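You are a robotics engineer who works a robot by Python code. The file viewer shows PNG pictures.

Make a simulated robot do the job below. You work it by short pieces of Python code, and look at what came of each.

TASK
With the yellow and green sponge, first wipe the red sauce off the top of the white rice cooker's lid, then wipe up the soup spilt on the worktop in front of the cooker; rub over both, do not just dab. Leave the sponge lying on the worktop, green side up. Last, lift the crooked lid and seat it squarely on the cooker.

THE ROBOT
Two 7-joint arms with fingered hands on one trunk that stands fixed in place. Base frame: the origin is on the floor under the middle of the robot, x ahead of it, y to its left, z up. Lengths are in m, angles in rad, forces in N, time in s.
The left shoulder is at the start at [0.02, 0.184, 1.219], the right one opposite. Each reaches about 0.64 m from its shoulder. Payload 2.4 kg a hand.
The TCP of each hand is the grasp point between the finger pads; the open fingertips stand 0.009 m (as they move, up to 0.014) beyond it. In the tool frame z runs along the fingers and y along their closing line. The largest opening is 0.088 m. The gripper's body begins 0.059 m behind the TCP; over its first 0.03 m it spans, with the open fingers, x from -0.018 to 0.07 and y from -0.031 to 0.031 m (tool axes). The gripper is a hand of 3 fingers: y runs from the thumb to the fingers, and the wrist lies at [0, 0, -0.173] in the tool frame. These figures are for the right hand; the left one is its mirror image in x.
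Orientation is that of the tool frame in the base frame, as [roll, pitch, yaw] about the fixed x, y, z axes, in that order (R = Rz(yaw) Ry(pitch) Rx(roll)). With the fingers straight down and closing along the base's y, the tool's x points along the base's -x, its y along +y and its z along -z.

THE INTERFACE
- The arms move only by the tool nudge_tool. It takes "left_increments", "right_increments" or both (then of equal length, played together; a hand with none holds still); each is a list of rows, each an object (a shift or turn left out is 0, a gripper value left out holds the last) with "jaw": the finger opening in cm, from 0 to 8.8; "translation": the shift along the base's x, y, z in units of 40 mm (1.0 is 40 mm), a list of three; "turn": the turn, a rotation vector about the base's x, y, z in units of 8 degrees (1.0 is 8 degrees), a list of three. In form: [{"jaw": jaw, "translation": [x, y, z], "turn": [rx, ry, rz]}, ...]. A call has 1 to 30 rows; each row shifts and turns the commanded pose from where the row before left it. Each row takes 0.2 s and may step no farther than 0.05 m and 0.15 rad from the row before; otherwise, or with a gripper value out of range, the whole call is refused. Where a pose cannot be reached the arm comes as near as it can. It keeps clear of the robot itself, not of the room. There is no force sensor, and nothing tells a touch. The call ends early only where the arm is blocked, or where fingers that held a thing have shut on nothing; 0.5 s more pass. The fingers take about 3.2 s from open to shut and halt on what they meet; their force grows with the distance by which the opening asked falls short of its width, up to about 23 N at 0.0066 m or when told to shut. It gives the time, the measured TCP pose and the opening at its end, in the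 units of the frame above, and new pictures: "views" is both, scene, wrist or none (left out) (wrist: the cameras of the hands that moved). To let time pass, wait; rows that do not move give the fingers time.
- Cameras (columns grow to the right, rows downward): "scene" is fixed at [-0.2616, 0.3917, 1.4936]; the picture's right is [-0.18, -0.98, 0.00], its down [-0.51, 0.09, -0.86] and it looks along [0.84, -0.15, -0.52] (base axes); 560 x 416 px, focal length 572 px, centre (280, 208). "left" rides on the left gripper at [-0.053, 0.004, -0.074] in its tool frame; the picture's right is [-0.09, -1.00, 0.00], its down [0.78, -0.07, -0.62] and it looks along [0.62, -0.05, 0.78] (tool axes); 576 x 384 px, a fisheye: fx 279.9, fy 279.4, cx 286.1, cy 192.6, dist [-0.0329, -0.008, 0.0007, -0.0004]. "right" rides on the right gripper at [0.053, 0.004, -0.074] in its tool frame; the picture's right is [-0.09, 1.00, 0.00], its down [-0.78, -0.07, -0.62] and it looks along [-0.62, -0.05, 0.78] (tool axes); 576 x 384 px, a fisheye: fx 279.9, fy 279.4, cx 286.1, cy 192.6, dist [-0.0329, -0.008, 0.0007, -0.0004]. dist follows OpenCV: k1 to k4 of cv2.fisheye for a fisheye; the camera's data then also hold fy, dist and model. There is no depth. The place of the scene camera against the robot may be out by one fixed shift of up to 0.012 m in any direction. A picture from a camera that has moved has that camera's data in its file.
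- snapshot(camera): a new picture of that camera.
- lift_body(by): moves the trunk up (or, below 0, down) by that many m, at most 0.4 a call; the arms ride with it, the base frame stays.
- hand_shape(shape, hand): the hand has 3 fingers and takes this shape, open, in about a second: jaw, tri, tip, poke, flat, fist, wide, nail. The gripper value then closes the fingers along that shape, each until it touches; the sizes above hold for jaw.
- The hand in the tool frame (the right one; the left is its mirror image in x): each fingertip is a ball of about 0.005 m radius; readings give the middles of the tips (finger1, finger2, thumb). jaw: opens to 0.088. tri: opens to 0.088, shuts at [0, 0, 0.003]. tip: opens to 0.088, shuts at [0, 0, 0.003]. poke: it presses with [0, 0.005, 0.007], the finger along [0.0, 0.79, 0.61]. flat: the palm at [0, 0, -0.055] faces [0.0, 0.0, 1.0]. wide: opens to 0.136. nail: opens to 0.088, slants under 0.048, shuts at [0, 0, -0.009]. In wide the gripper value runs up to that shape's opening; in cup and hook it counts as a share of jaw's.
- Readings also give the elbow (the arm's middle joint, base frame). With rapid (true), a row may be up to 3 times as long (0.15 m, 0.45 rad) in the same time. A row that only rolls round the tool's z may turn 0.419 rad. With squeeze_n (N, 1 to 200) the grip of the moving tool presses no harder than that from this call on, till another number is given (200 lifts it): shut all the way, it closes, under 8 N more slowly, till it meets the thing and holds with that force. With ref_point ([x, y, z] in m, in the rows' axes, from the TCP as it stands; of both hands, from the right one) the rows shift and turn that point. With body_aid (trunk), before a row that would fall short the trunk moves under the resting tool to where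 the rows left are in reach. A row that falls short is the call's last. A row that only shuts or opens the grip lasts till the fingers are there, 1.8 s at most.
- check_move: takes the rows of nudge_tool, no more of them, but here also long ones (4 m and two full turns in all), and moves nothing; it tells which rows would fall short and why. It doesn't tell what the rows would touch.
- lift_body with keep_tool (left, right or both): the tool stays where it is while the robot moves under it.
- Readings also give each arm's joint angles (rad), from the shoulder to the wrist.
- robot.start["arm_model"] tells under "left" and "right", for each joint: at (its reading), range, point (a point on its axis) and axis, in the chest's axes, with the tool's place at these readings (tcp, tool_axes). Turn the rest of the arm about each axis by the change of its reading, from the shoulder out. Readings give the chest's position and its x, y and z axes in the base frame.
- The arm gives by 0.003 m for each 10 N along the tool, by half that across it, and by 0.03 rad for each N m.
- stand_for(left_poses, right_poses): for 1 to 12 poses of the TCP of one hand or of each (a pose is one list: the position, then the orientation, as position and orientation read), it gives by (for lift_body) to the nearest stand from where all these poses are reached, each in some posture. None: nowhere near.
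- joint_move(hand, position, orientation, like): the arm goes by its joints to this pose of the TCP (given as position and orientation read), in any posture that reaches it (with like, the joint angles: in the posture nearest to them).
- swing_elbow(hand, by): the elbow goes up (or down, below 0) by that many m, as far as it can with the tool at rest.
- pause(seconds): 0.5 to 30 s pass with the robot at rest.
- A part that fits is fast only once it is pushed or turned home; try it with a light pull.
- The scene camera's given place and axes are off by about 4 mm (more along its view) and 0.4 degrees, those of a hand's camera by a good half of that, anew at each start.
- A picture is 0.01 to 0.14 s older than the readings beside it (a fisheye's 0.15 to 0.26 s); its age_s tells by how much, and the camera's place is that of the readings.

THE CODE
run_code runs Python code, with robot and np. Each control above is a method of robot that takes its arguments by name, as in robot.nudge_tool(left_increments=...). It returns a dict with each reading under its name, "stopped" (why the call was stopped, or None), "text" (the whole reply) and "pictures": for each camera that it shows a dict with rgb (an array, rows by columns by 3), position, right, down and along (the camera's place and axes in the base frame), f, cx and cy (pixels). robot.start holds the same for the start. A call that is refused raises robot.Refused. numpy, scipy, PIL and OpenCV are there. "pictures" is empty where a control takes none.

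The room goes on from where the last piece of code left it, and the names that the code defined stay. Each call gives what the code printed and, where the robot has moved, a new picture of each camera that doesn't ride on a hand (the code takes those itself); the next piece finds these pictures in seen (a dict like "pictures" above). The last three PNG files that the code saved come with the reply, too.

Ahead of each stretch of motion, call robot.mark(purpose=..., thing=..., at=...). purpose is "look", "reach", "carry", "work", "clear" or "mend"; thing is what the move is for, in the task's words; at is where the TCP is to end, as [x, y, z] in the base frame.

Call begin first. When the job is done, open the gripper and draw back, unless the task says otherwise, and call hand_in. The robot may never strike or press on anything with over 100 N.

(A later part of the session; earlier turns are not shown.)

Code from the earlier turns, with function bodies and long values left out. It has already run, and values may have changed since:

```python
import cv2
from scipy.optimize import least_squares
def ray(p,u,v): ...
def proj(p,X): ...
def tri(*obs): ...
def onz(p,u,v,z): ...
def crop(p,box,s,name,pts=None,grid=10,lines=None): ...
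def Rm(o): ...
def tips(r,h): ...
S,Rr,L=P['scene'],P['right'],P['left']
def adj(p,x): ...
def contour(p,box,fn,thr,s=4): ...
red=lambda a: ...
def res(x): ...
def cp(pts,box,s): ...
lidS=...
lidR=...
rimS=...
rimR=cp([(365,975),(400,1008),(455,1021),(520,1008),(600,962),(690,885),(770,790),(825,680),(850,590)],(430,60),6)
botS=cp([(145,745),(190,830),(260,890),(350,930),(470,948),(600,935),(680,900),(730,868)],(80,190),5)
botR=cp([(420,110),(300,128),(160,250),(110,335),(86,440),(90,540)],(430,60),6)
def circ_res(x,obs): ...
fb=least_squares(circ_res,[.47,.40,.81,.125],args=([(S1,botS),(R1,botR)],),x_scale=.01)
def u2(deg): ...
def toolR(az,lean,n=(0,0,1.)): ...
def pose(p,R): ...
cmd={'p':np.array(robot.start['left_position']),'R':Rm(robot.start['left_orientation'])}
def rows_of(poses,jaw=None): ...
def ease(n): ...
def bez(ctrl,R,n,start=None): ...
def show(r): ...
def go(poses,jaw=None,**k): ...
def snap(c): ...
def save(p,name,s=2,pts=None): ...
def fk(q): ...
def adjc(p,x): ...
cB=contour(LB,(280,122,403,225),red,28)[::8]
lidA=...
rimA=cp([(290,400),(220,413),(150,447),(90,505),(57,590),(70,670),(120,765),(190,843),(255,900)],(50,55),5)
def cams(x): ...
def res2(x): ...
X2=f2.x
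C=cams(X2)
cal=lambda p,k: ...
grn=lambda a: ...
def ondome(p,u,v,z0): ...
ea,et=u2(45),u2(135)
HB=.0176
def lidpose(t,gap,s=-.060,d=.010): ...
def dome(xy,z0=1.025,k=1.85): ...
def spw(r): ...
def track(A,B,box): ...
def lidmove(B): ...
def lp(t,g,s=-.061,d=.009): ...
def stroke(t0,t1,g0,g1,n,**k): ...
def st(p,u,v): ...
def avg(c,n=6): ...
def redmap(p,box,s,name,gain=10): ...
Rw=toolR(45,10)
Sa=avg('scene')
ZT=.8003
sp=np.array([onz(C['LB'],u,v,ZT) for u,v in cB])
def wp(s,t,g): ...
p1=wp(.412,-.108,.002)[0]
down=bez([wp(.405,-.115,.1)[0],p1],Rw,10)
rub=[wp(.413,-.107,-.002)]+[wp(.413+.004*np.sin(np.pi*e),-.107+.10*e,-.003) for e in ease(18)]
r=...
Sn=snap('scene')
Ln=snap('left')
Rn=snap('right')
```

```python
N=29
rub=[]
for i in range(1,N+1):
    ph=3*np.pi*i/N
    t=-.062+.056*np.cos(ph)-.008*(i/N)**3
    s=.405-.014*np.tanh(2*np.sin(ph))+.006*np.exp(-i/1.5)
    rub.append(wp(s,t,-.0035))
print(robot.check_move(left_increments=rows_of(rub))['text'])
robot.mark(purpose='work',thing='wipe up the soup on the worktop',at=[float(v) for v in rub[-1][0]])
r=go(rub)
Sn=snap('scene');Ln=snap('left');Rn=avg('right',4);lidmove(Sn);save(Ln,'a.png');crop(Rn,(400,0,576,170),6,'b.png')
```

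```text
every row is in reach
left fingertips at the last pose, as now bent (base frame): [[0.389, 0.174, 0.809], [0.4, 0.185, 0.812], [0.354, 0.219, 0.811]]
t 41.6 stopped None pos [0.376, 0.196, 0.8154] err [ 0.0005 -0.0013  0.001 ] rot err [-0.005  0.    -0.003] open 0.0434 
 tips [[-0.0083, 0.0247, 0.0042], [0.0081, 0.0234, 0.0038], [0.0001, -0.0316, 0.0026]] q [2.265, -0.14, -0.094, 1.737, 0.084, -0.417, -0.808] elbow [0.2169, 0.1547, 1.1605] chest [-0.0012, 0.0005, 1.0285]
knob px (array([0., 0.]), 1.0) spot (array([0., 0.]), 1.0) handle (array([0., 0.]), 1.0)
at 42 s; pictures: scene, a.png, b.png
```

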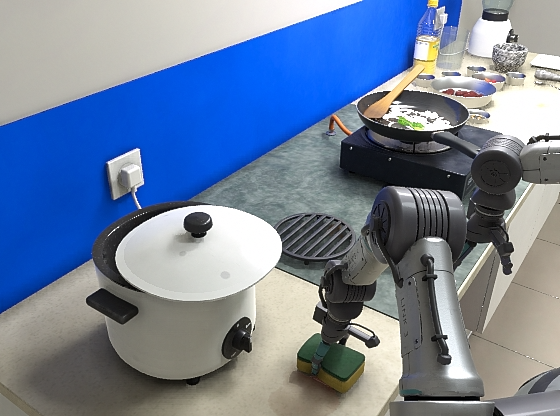

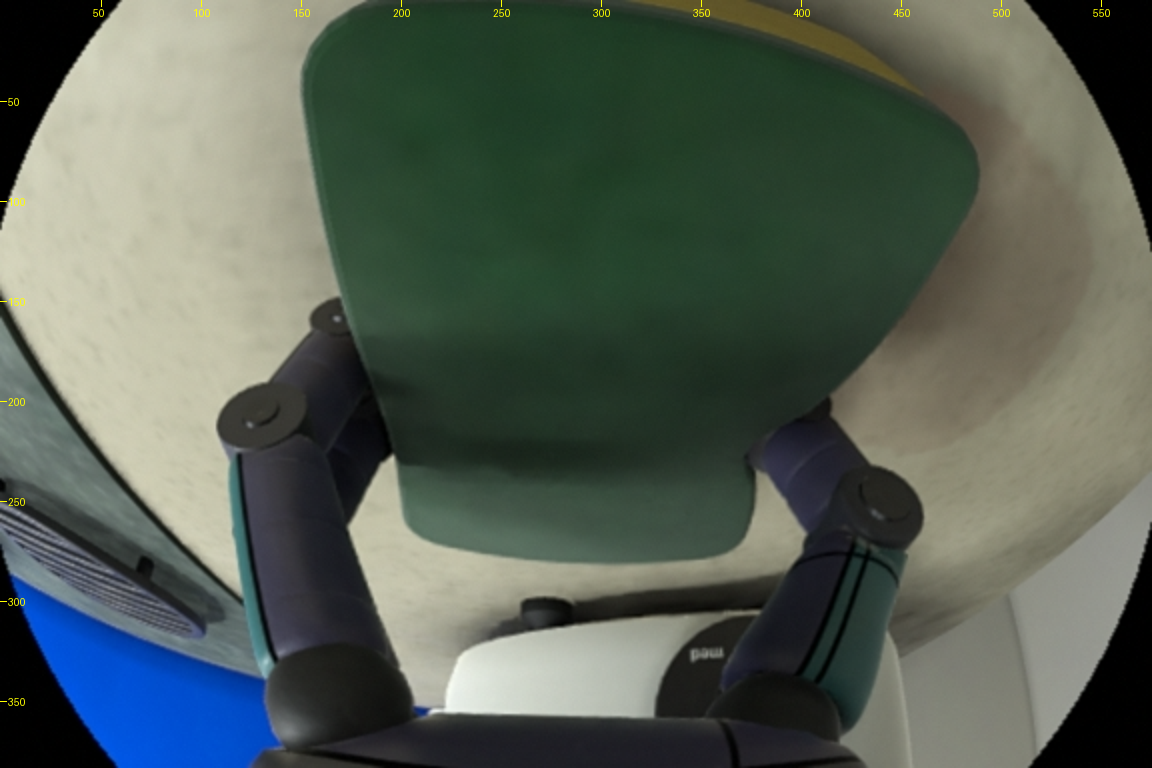

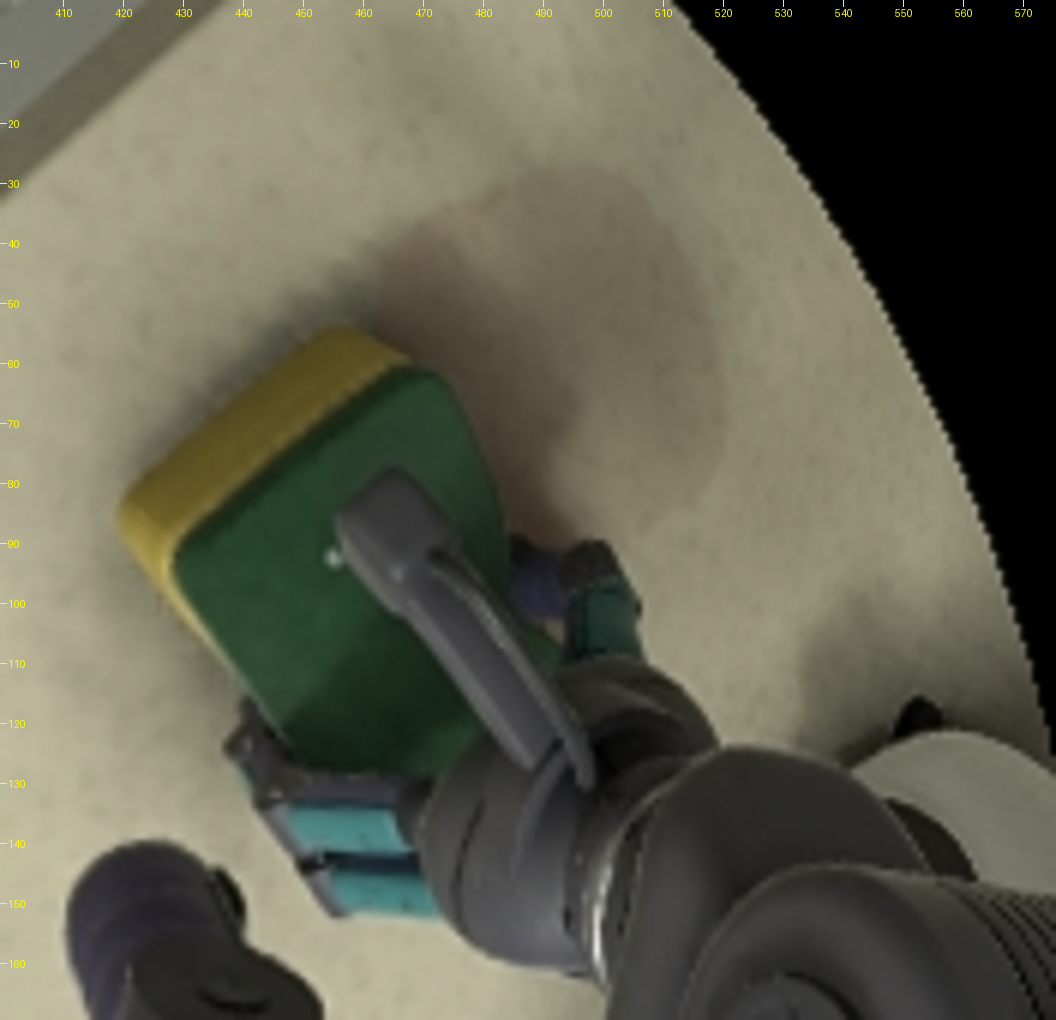

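```python
def plan_view(p,name=None,rng=((.30,.50),(-.18,.08)),res=.001):
    s,t=np.meshgrid(np.arange(*rng[0],res),np.arange(*rng[1],res),indexing='ij')
    X=s[...,None]*ea+t[...,None]*et+np.array([0,0,ZT]);U=proj(p,X.reshape(-1,3)).reshape(*s.shape,2).astype(np.float32)
    return cv2.remap(p['rgb'],U[...,0],U[...,1],cv2.INTER_LINEAR)
def tint(p):
    a=p['rgb'].astype(float);o=[]
    for u,v in[(505,70),(495,40),(508,55),(482,45),(505,82),(527,65),(490,18)]:
        m=a[v-3:v+4,u-3:u+4].mean((0,1));o.append(m[0]/m[1])
    print(np.array(o))
tint(Rn);Rf1=Rn
r=robot.pause(seconds=10)
Rn=avg('right',4);tint(Rn);crop(Rn,(400,0,576,170),6,'b.png');Sa=avg('scene',4);crop(Sa,(250,320,390,416),8,'a.png')
```

```text
[1.0702 1.0721 1.0764 1.0706 1.0656 1.0312 1.0178]
[1.0441 1.0377 1.0413 1.0374 1.0417 1.0288 1.0181]
at 52 s; pictures: scene, b.png, a.png
```

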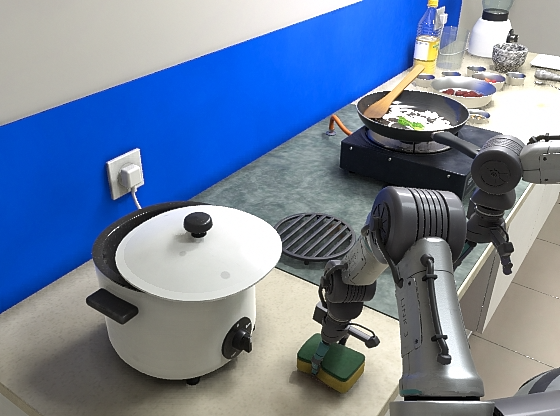

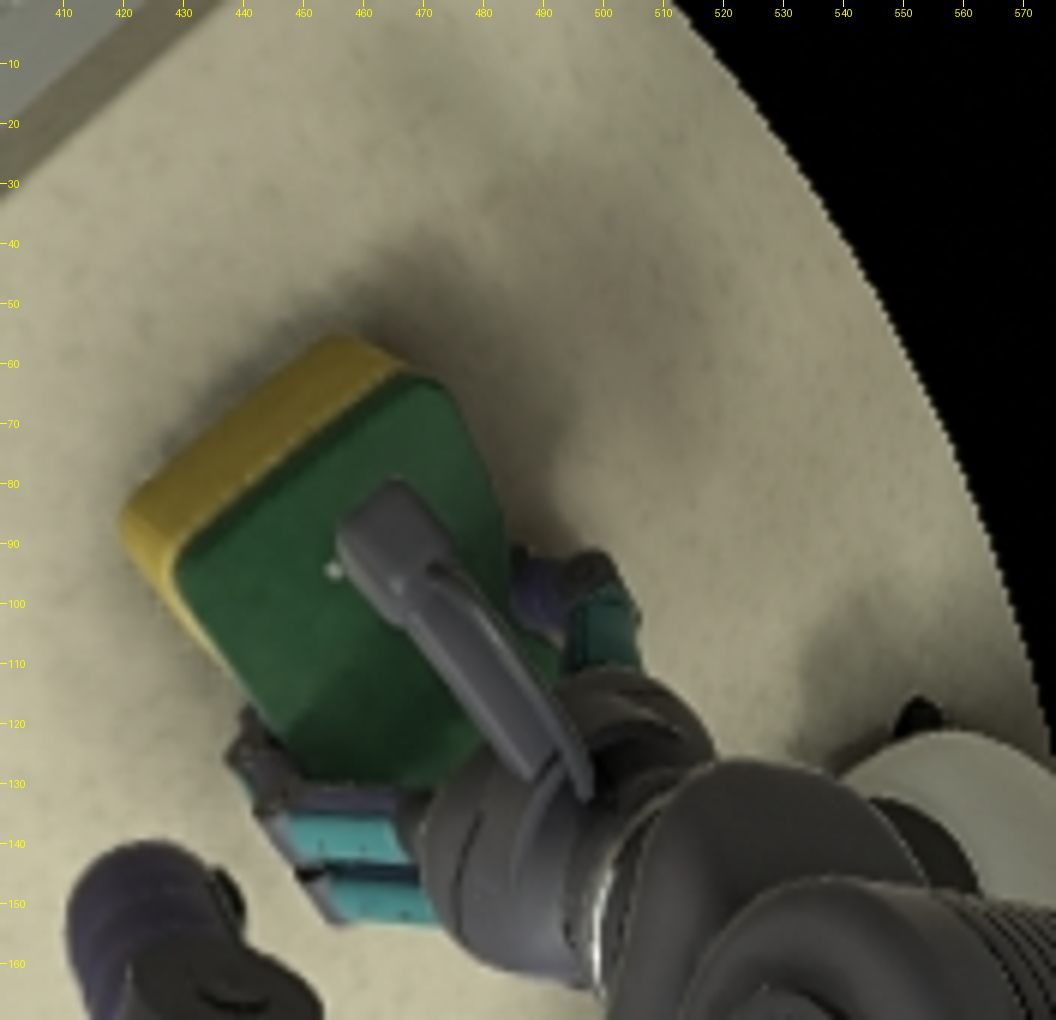

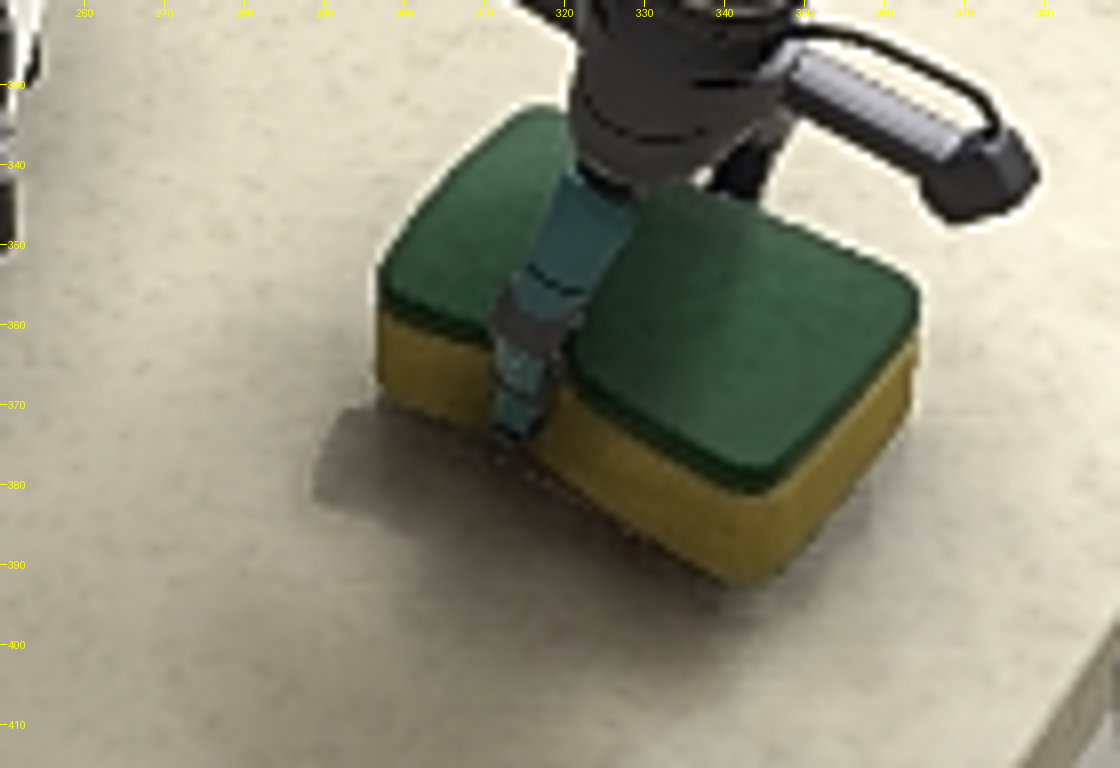

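```python
p1=wp(.425,-.2,.0005)[0]
robot.mark(purpose='carry',thing='sponge back onto the worktop, green side up',at=[float(v) for v in p1])
r=go(bez([wp(.406,-.13,.035)[0],wp(.425,-.2,.04)[0],p1],Rw,8))
Sa=avg('scene',4);crop(Sa,(250,290,410,416),7,'a.png');Rn=avg('right',4);tint(Rn);crop(Rn,(370,0,576,190),5,'b.png');Ln=snap('left');save(Ln,'c.png')
```

```text
t 53.7 stopped None pos [0.4426, 0.1574, 0.8178] err [ 0.0007 -0.0017 -0.0006] rot err [-0.005  0.    -0.003] open 0.0434 
 tips [[-0.0076, 0.0243, 0.0047], [0.0081, 0.0234, 0.0038], [0.0001, -0.0316, 0.0026]] q [2.063, -0.209, -0.108, 1.232, 0.084, -0.726, -0.705] elbow [0.2401, 0.138, 1.1154] chest [-0.0011, 0.0005, 1.0285]
[1.0407 1.0366 1.0422 1.031  1.0385 1.0335 1.0188]
at 54 s; pictures: scene, a.png, b.png, c.png
```

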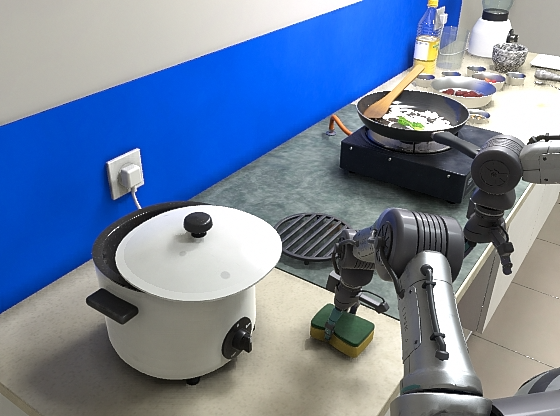

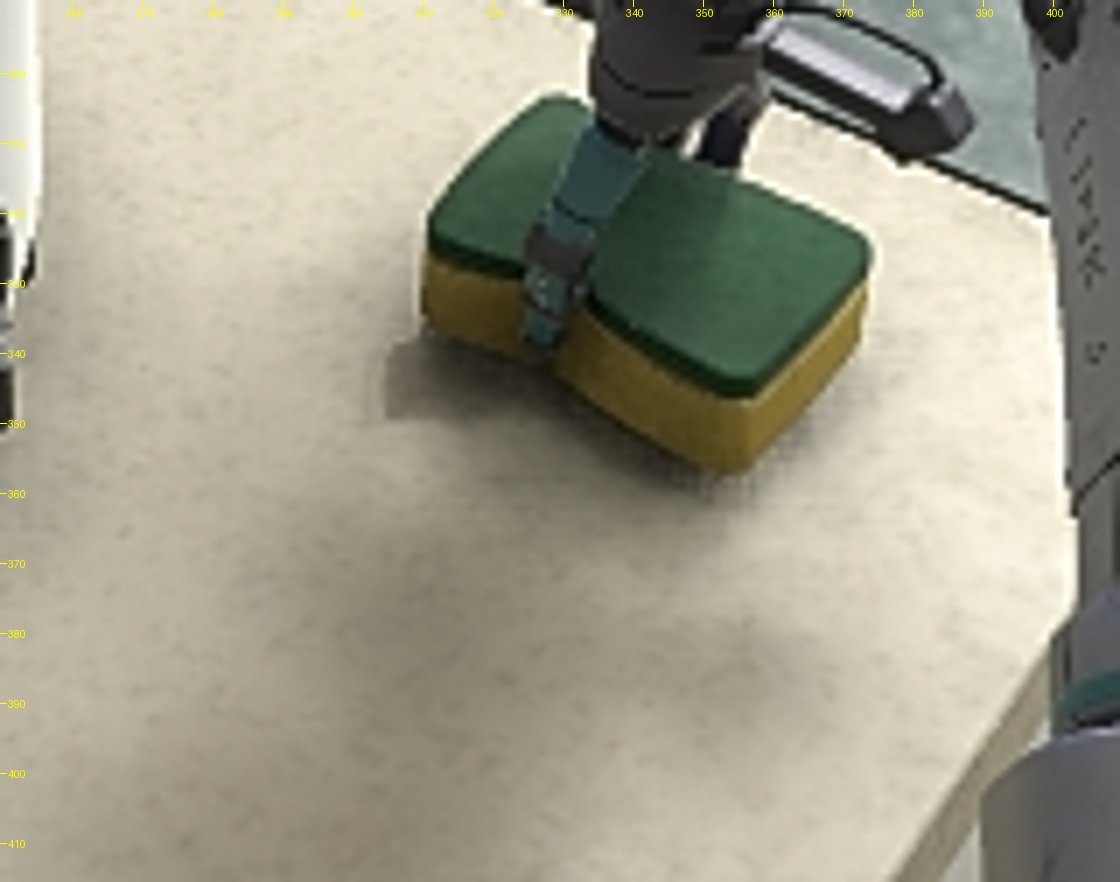

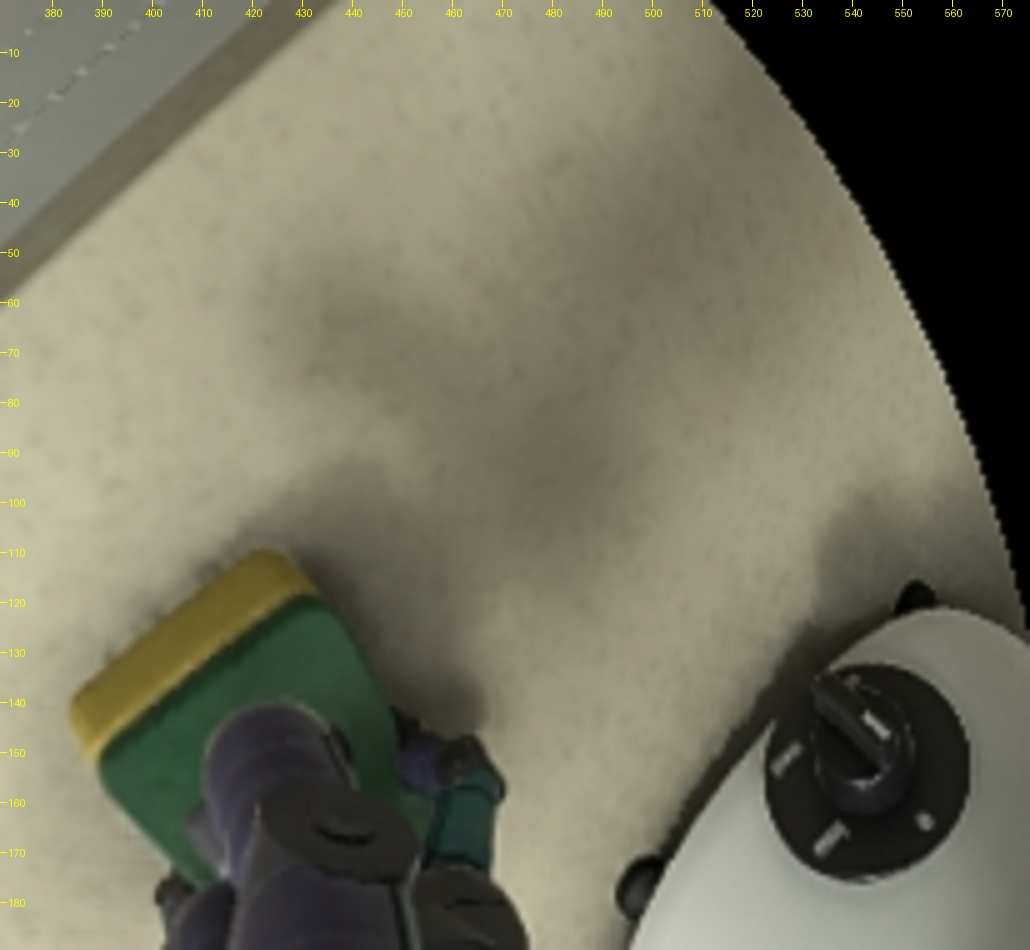

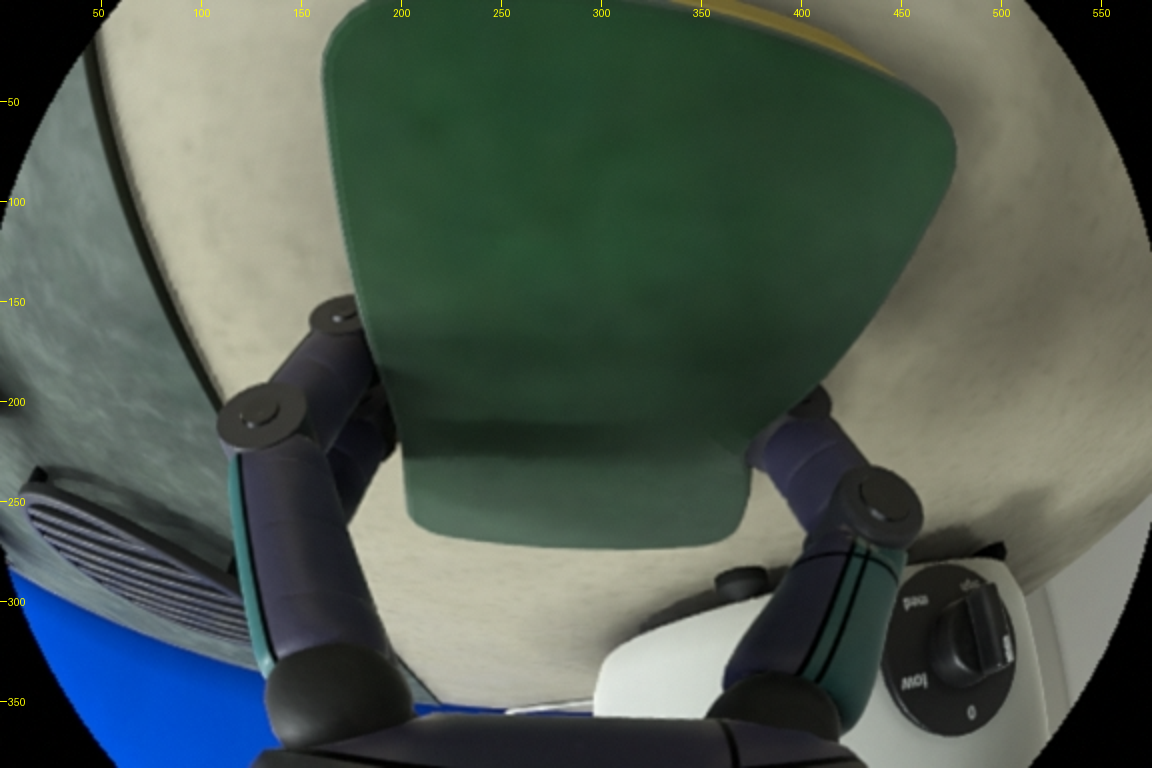

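```python
robot.mark(purpose='clear',thing='sponge',at=[float(v) for v in cmd['p']+[0,0,.18]])
r=robot.nudge_tool(left_increments=[{'jaw':8.4}]);show(r)
if r['left_opening']>.074:
    r=robot.lift_body(by=.18);cmd['p']=cmd['p']+[0,0,.18];show(r)
rF=r;LF=snap('left');RF=avg('right',4);save(LF,'a.png');save(RF,'b.png')
kc=np.array([.4535,.3813,1.043]);cc=np.array([.4877,.4167,1.036])
for lean in(24,26,28,30,32):
    Rk=toolR(26.5,lean)
    ps=[(np.array([.42,.22,1.09]),toolR(35,20)),(kc+[-.02,-.01,.05],Rk),(kc,Rk),(kc+[0,0,.03],Rk),(cc+[0,0,.037],Rk),(cc,Rk)]
    print(lean,robot.check_move(left_increments=rows_of(ps))['text'])
```

```text
t 54.9 stopped None pos [0.4426, 0.1575, 0.818] err [ 0.0007 -0.0016 -0.0004] rot err [-0.005  0.    -0.003] open 0.0844 
 tips [[-0.0081, 0.0484, 0.0037], [0.0091, 0.0471, 0.0045], [-0.0004, -0.0494, 0.0036]] q [2.063, -0.208, -0.108, 1.232, 0.084, -0.726, -0.705] elbow [0.2401, 0.138, 1.1154] chest [-0.0011, 0.0005, 1.0285]
t 57.6 stopped None pos [0.4426, 0.1586, 0.9969] err [ 0.0007 -0.0005 -0.0015] rot err [-0.005  0.    -0.003] open 0.0844 
 tips [[-0.0081, 0.0484, 0.0037], [0.0091, 0.0471, 0.0045], [-0.0004, -0.0494, 0.0036]] q [2.058, -0.223, -0.131, 1.232, 0.124, -0.726, -0.73] elbow [0.2382, 0.1327, 1.2968] chest [-0.0004, 0.0, 1.2086]
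24 every row is in reach
left fingertips at the last pose, as now bent (base frame): [[0.504, 0.371, 1.03], [0.517, 0.379, 1.036], [0.467, 0.461, 1.034]]
26 every row is in reach
left fingertips at the last pose, as now bent (base frame): [[0.504, 0.371, 1.03], [0.517, 0.379, 1.036], [0.467, 0.461, 1.034]]
28 every row is in reach
left fingertips at the last pose, as now bent (base frame): [[0.504, 0.371, 1.03], [0.517, 0.379, 1.036], [0.467, 0.461, 1.034]]
30 every row is in reach
left fingertips at the last pose, as now bent (base frame): [[0.504, 0.371, 1.03], [0.517, 0.379, 1.037], [0.467, 0.461, 1.034]]
32 every row is in reach
left fingertips at the last pose, as now bent (base frame): [[0.505, 0.372, 1.029], [0.517, 0.379, 1.037], [0.467, 0.461, 1.034]]
at 58 s; pictures: scene, a.png, b.png
```

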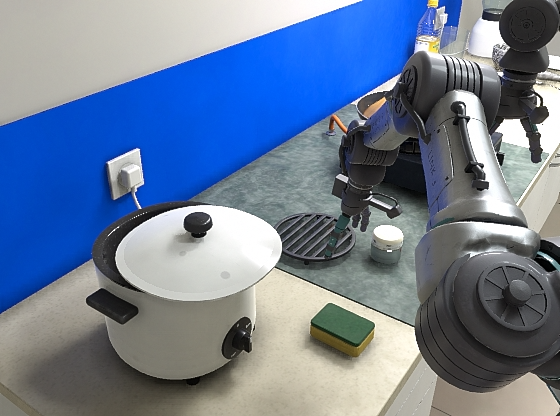

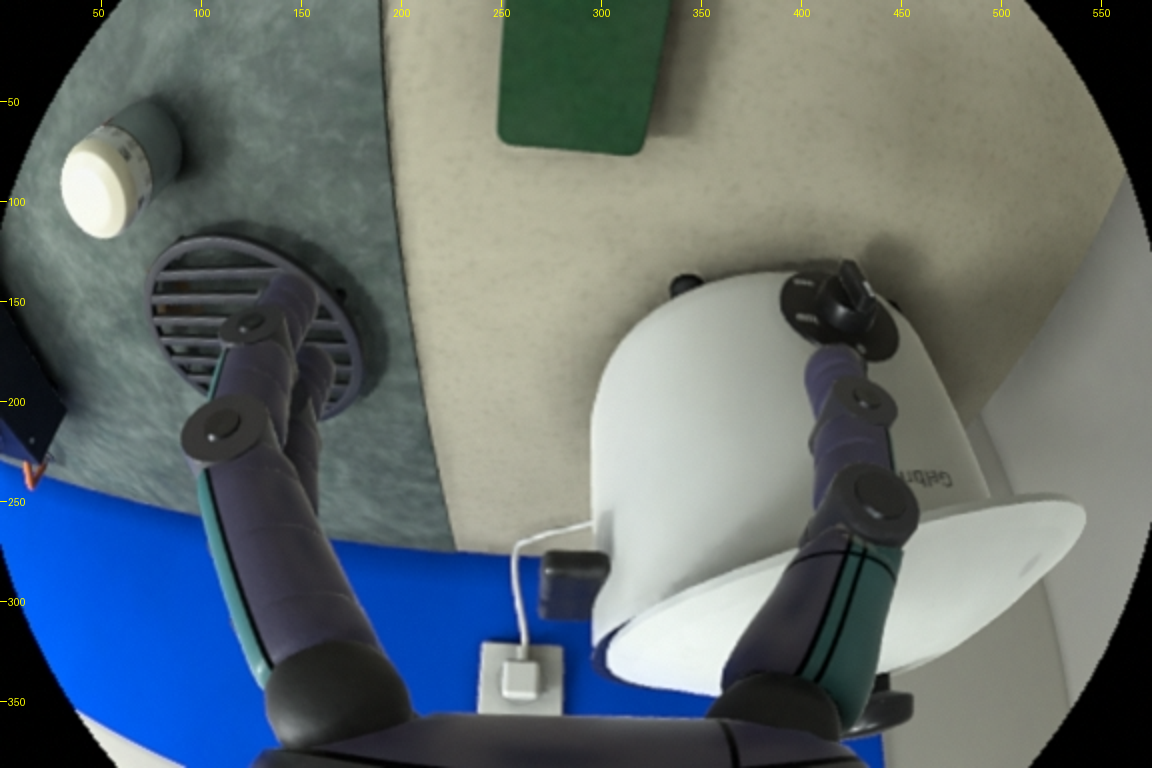

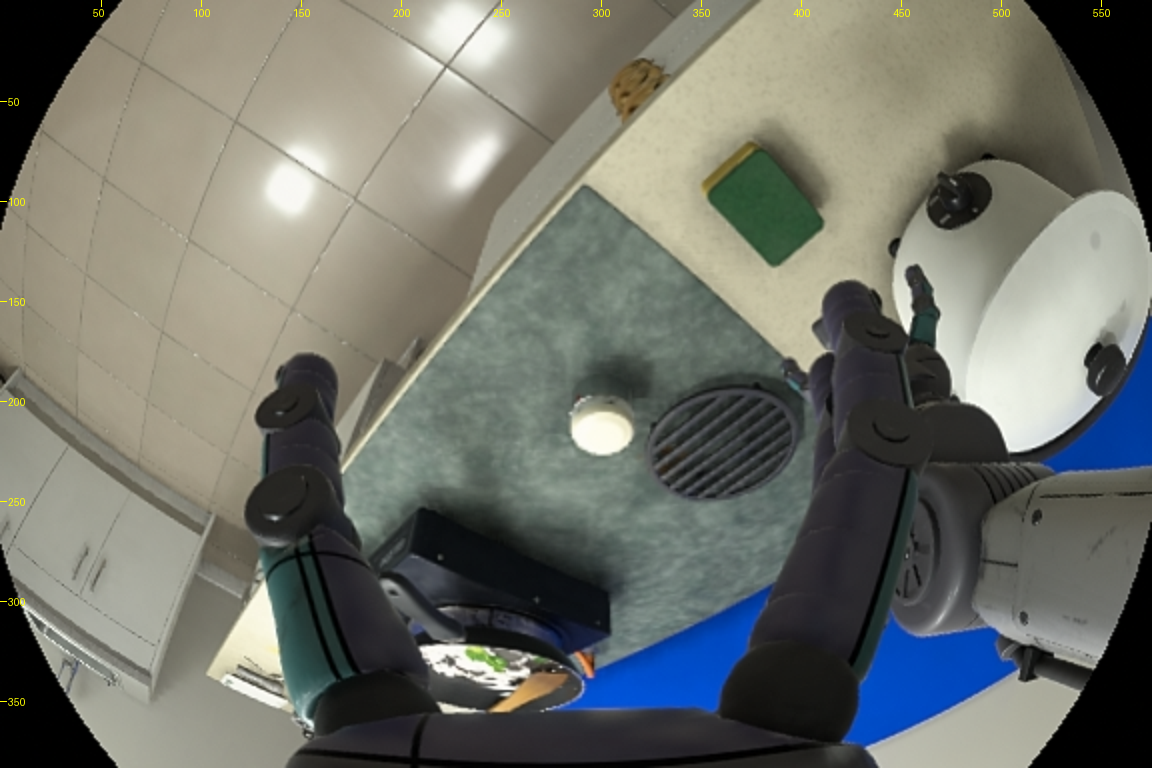

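```python
Rk=toolR(26.5,27)
pre=kc-.045*Rk[:,2]
robot.mark(purpose='reach',thing='knob of the crooked lid',at=[float(v) for v in kc])
path=bez([[.435,.16,1.09],[.42,.33,1.13],pre],Rk,13)
r=go(path,jaw=6.6);rG=r
LG=avg('left',3);SG=snap('scene');RG=avg('right',3);save(LG,'a.png');crop(RG,(430,60,576,300),4,'b.png');lidmove(SG)
```

```text
t 60.5 stopped None pos [0.436, 0.3718, 1.0833] err [ 0.0008 -0.0004  0.0002] rot err [-0.0018  0.0027  0.0003] open 0.0653 
 tips [[-0.0084, 0.038, 0.0039], [0.0076, 0.0382, 0.0046], [-0.0005, -0.039, 0.0036]] q [2.396, 0.34, -0.246, 1.45, -0.216, -0.429, -1.361] elbow [0.1896, 0.2704, 1.3563] chest [-0.0005, 0.0002, 1.2086]
knob px (array([0.13, 0.  ]), 0.92) spot (array([ 0.07, -0.07]), 0.9) handle (array([0., 0.]), 1.0)
at 61 s; pictures: scene, a.png, b.png
```

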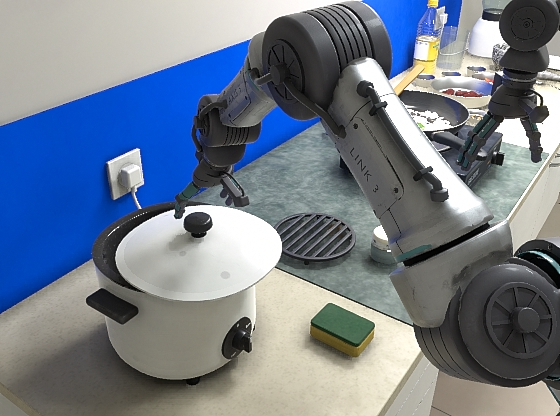

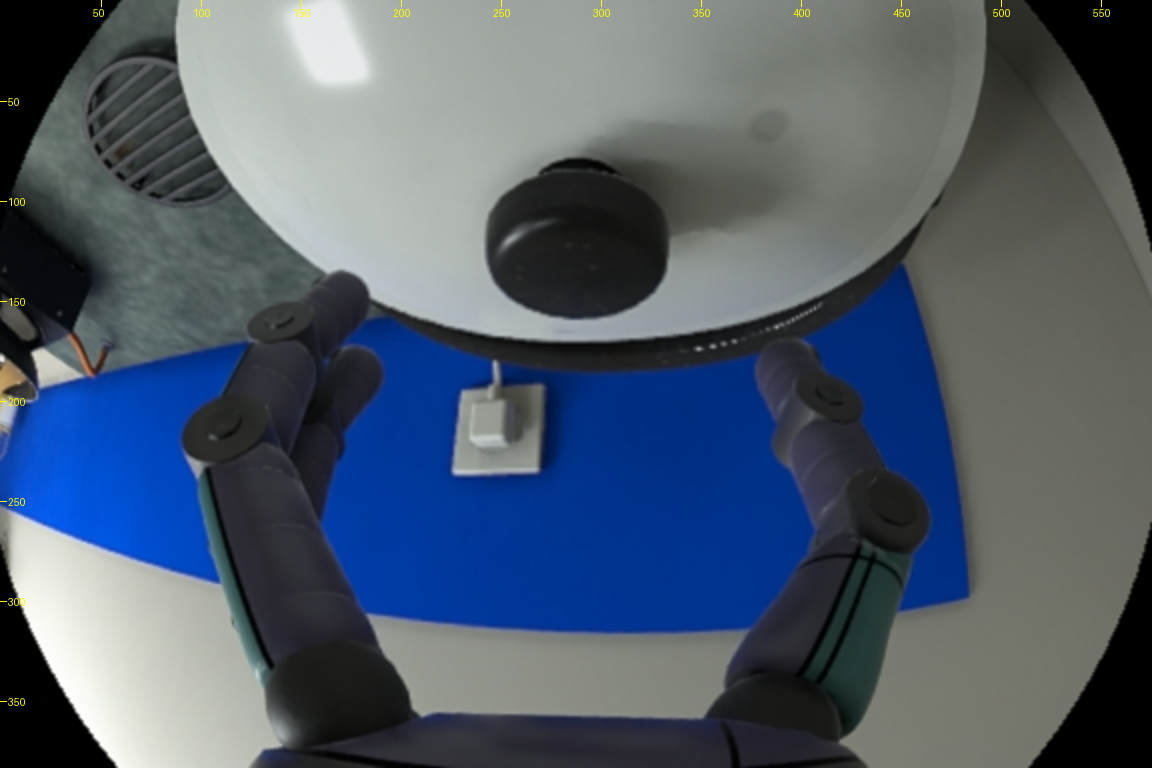

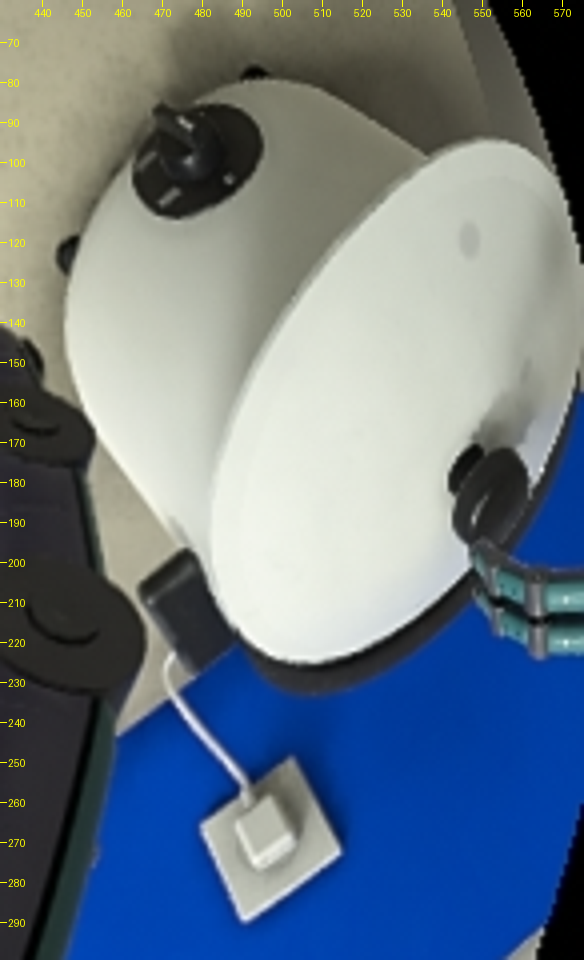

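```python
from scipy.spatial import ConvexHull
LGc=cal(LG,'L');LFc=cal(LF,'L');RFc=cal(RF,'R')
dark=lambda a:-a.mean(2)
kG=contour(LG,(235,70,342,165),dark,-75);kG=kG[(kG[:,1]>91)&~((kG[:,0]>300)&(kG[:,1]<118))][::12]
kS=contour(S,(178,206,218,242),dark,-140);kS=kS[kS[:,1]<229][::8]
kA=cp([(560,1040),(600,1053),(640,1045),(665,1020),(673,985),(662,955),(640,935)],(50,55),5)
kF=np.array([(446,345.5),(453,346),(456.5,350),(456,357),(450,362),(440,366),(428,368)])
def knobpts(x):
    cx,cy,zt_,r,h,e=x;t=np.linspace(0,2*np.pi,90,endpoint=False);o=[]
    for a in np.linspace(0,np.pi/2,6):
        for z in(zt_-e+e*np.sin(a),zt_-h+e-e*np.sin(a)):
            rr=r-e+e*np.cos(a);o.append(np.c_[cx+rr*np.cos(t),cy+rr*np.sin(t),np.full(90,z)])
    return np.vstack(o)
def kres(x):
    X=knobpts(x);o=[]
    for p,c,w in((LGc,kG,1),(C['S'],kS,2),(C['LA'],kA,1),(LFc,kF,1)):
        E=ConvexHull(proj(p,X)).equations;o+=list(w*(c@E[:,:2].T+E[:,2]).max(1))
    return np.array(o)
fk_=least_squares(kres,[.4535,.3813,1.05,.021,.015,.004],x_scale=.002,diff_step=1e-4);print('knob',fk_.x,np.std(fk_.fun))
lidG=np.array([(177,30),(188,110),(230,188),(290,250),(400,311),(480,333),(570,342),(660,338),(750,318),(830,287),(900,240),(950,180),(978,110),(986,40)])/2-.5
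rimG=np.array([(420,334),(470,354),(530,367),(600,372),(680,368),(740,357),(840,317),(890,278),(920,232)])/2-.5
crop(LG,(160,60,500,200),4,'a.png',pts=np.r_[lidG,rimG,kG])
fl2=least_squares(circ_res,X2[19:25],args=([(C['S'],lidS),(C['R'],lidR),(C['LA'],lidA),(LGc,lidG)],),x_scale=.01);print('lid',fl2.x,np.std(fl2.fun),fl2.fun[-14:])
fr2=least_squares(circ_res,X2[25:29],args=([(C['S'],rimS),(C['R'],rimR),(C['LA'],rimA),(LGc,rimG)],),x_scale=.01);print('rim',fr2.x,np.std(fr2.fun),fr2.fun)
botA=cp([(345,175),(420,112),(520,66),(640,45),(740,60),(850,115),(920,185)],(50,55),5)
fb2=least_squares(circ_res,fb.x,args=([(C['S'],botS),(C['R'],botR),(C['LA'],botA)],),x_scale=.01);print('bot',fb2.x,np.std(fb2.fun))
crop(LF,(400,320,480,384),10,'b.png',pts=kF)
print(proj(LGc,tips(rG,'left')))
```

```text
knob [0.4515 0.382  1.0535 0.02   0.0168 0.0055] 0.80668088373303
lid [ 0.4537  0.3814  0.9998  0.1222 -0.0082 -0.0039] 0.8219400286346231 [ 0.1391  0.094   0.9155  0.3835  0.0547  0.412   1.2513  1.4388  1.9
  0.6948 -0.4386 -0.4862  0.4219  0.2703]
rim [0.4904 0.4183 0.9895 0.1237] 0.655051140662067 [-0.2319 -0.2022  0.1127  0.1344  0.1482 -0.3445 -0.6543 -0.6922 -0.114
  0.0882  0.4799 -0.0615 -0.5787 -1.2217  1.3205  0.1273 -0.7807 -0.905
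 -0.1533 -0.1162 -1.009  -1.0473 -0.9033 -0.6469 -0.0297  0.9741  0.7614
 -0.9333 -0.5879  0.0395  0.6005  0.1759 -0.232  -0.7012 -0.1299  0.8288
  0.9335  0.6341 -0.274  -0.4911  1.4876]
bot [0.491  0.4186 0.8204 0.1222] 1.0093107790215414
[[168.9127 145.4801]
 [175.441  183.09  ]
 [392.1447 180.7489]]
at 61 s; pictures: a.png, b.png
```

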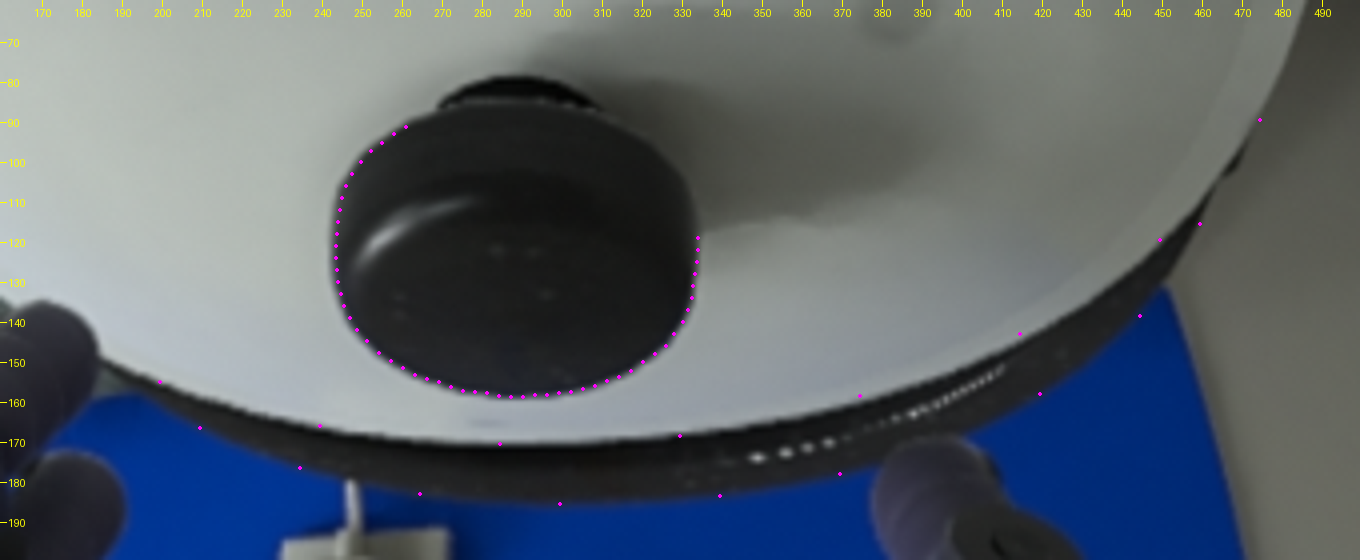

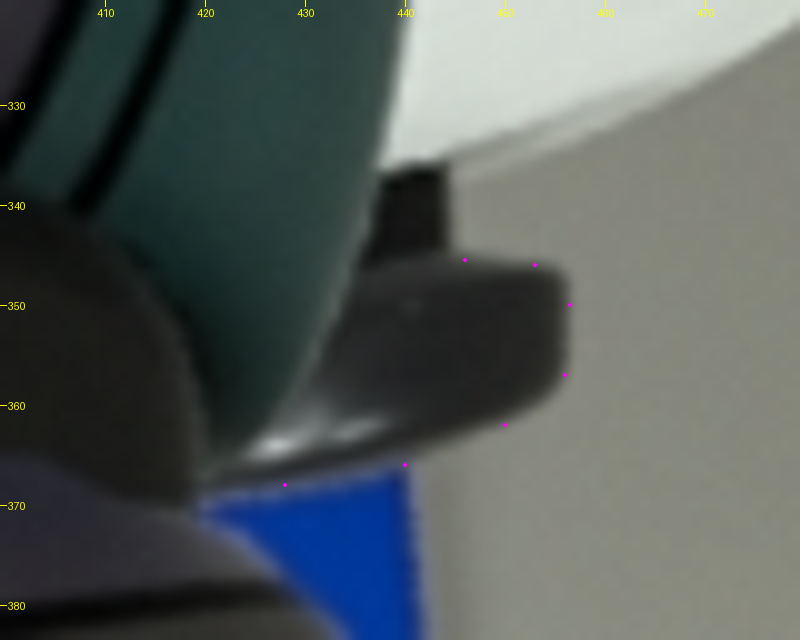

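```python
tg=np.array([.4522,.3818,1.043])-.004*Rk[:,2]
robot.mark(purpose='reach',thing='knob of the crooked lid',at=[float(v) for v in tg])
r=go(bez([tg-[.0007,-.0004,0]],Rk,5),jaw=5.6);rH=r;print(tips(r,'left'))
LH=avg('left',3);SH=snap('scene');LHc=cal(LH,'L');save(LH,'a.png',pts=np.r_[proj(LHc,tips(r,'left')),proj(LHc,[.4522,.3818,1.043])]);crop(SH,(160,180,260,260),10,'b.png')
```

```text
t 61.9 stopped None pos [0.4507, 0.3818, 1.0463] err [ 0.0008  0.0004 -0.0003] rot err [-0.0027  0.0023 -0.0002] open 0.0544 
 tips [[-0.0084, 0.034, 0.0039], [0.0081, 0.0325, 0.0033], [-0.0002, -0.033, 0.0021]] q [2.239, 0.384, -0.199, 1.326, -0.215, -0.398, -1.368] elbow [0.2098, 0.2803, 1.3242] chest [-0.0004, 0.0002, 1.2087]
[[0.4607 0.3488 1.0391]
 [0.473  0.3566 1.0471]
 [0.4367 0.4117 1.0443]]
at 62 s; pictures: scene, a.png, b.png
```

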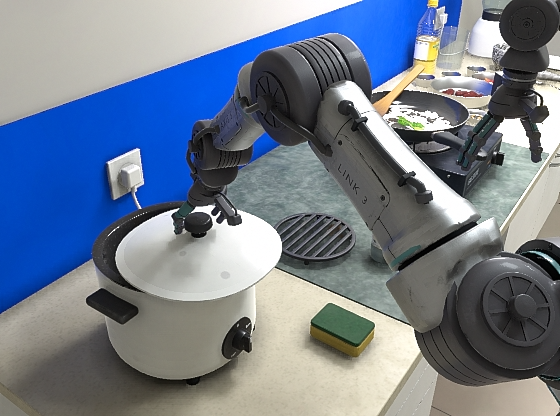

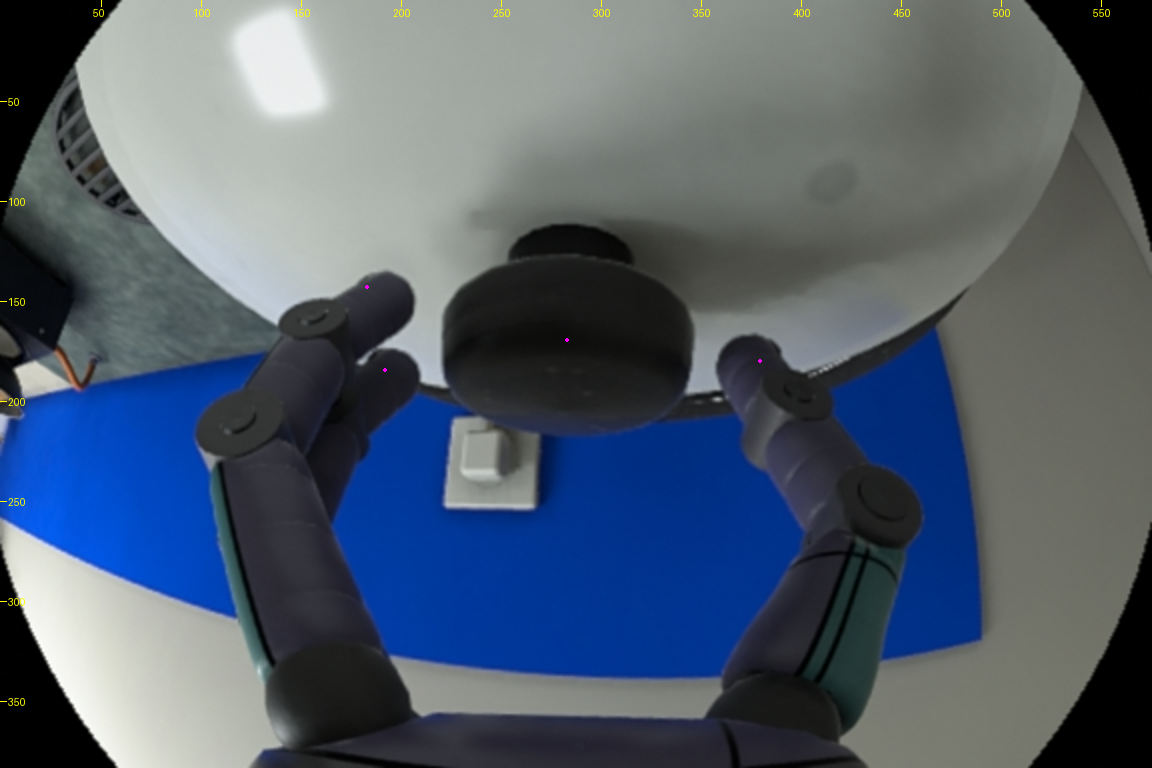

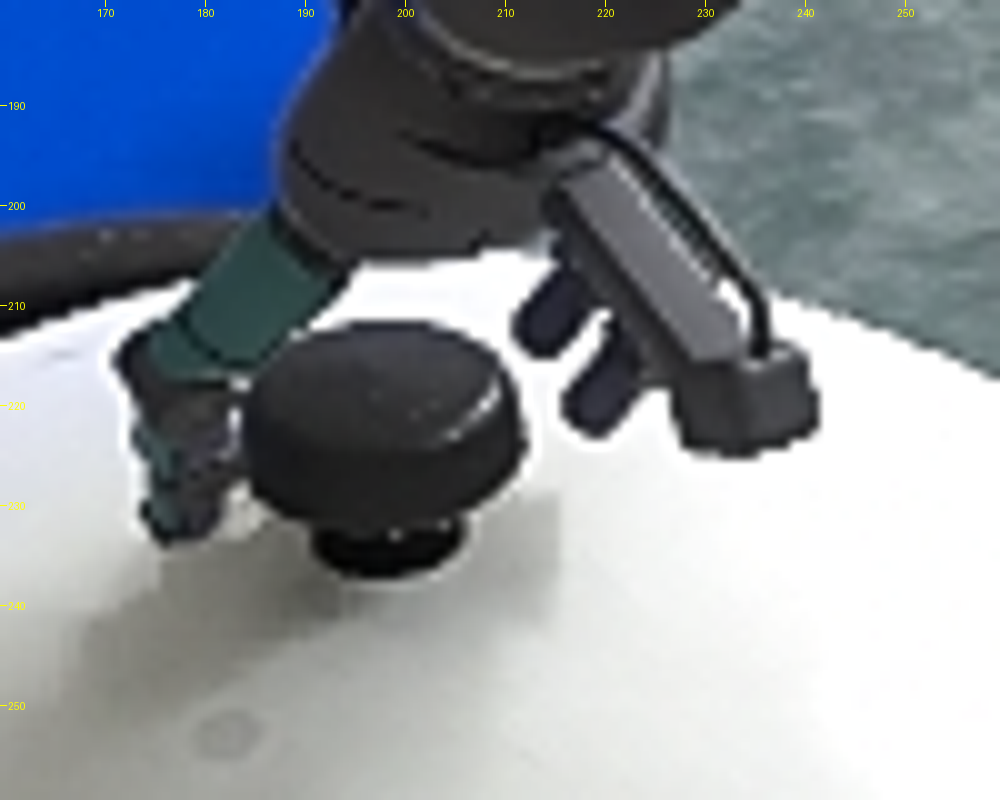

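```python
r=robot.nudge_tool(left_increments=[{'jaw':2.8}],squeeze_n=22);show(r);rI=r;print(tips(r,'left'))
LI=avg('left',3);SI=snap('scene');save(LI,'a.png');crop(SI,(160,180,260,260),10,'b.png');lidmove(SI)
```

```text
t 63.8 stopped None pos [0.4504, 0.3818, 1.0459] err [ 0.0005  0.0004 -0.0007] rot err [-0.0043  0.0015 -0.0011] open 0.0361 
 tips [[-0.0078, 0.0232, 0.0026], [0.0074, 0.0243, 0.0028], [-0.0001, -0.0232, 0.0019]] q [2.239, 0.386, -0.197, 1.328, -0.215, -0.398, -1.37] elbow [0.2098, 0.2803, 1.3242] chest [-0.0004, 0.0003, 1.2086]
[[0.4556 0.3584 1.0401]
 [0.4683 0.3635 1.0468]
 [0.4408 0.4029 1.0441]]
knob px (array([-0.07,  0.  ]), 0.62) spot (array([ 17.07, -17.07]), 0.85) handle (array([0., 0.]), 1.0)
at 64 s; pictures: scene, a.png, b.png
```

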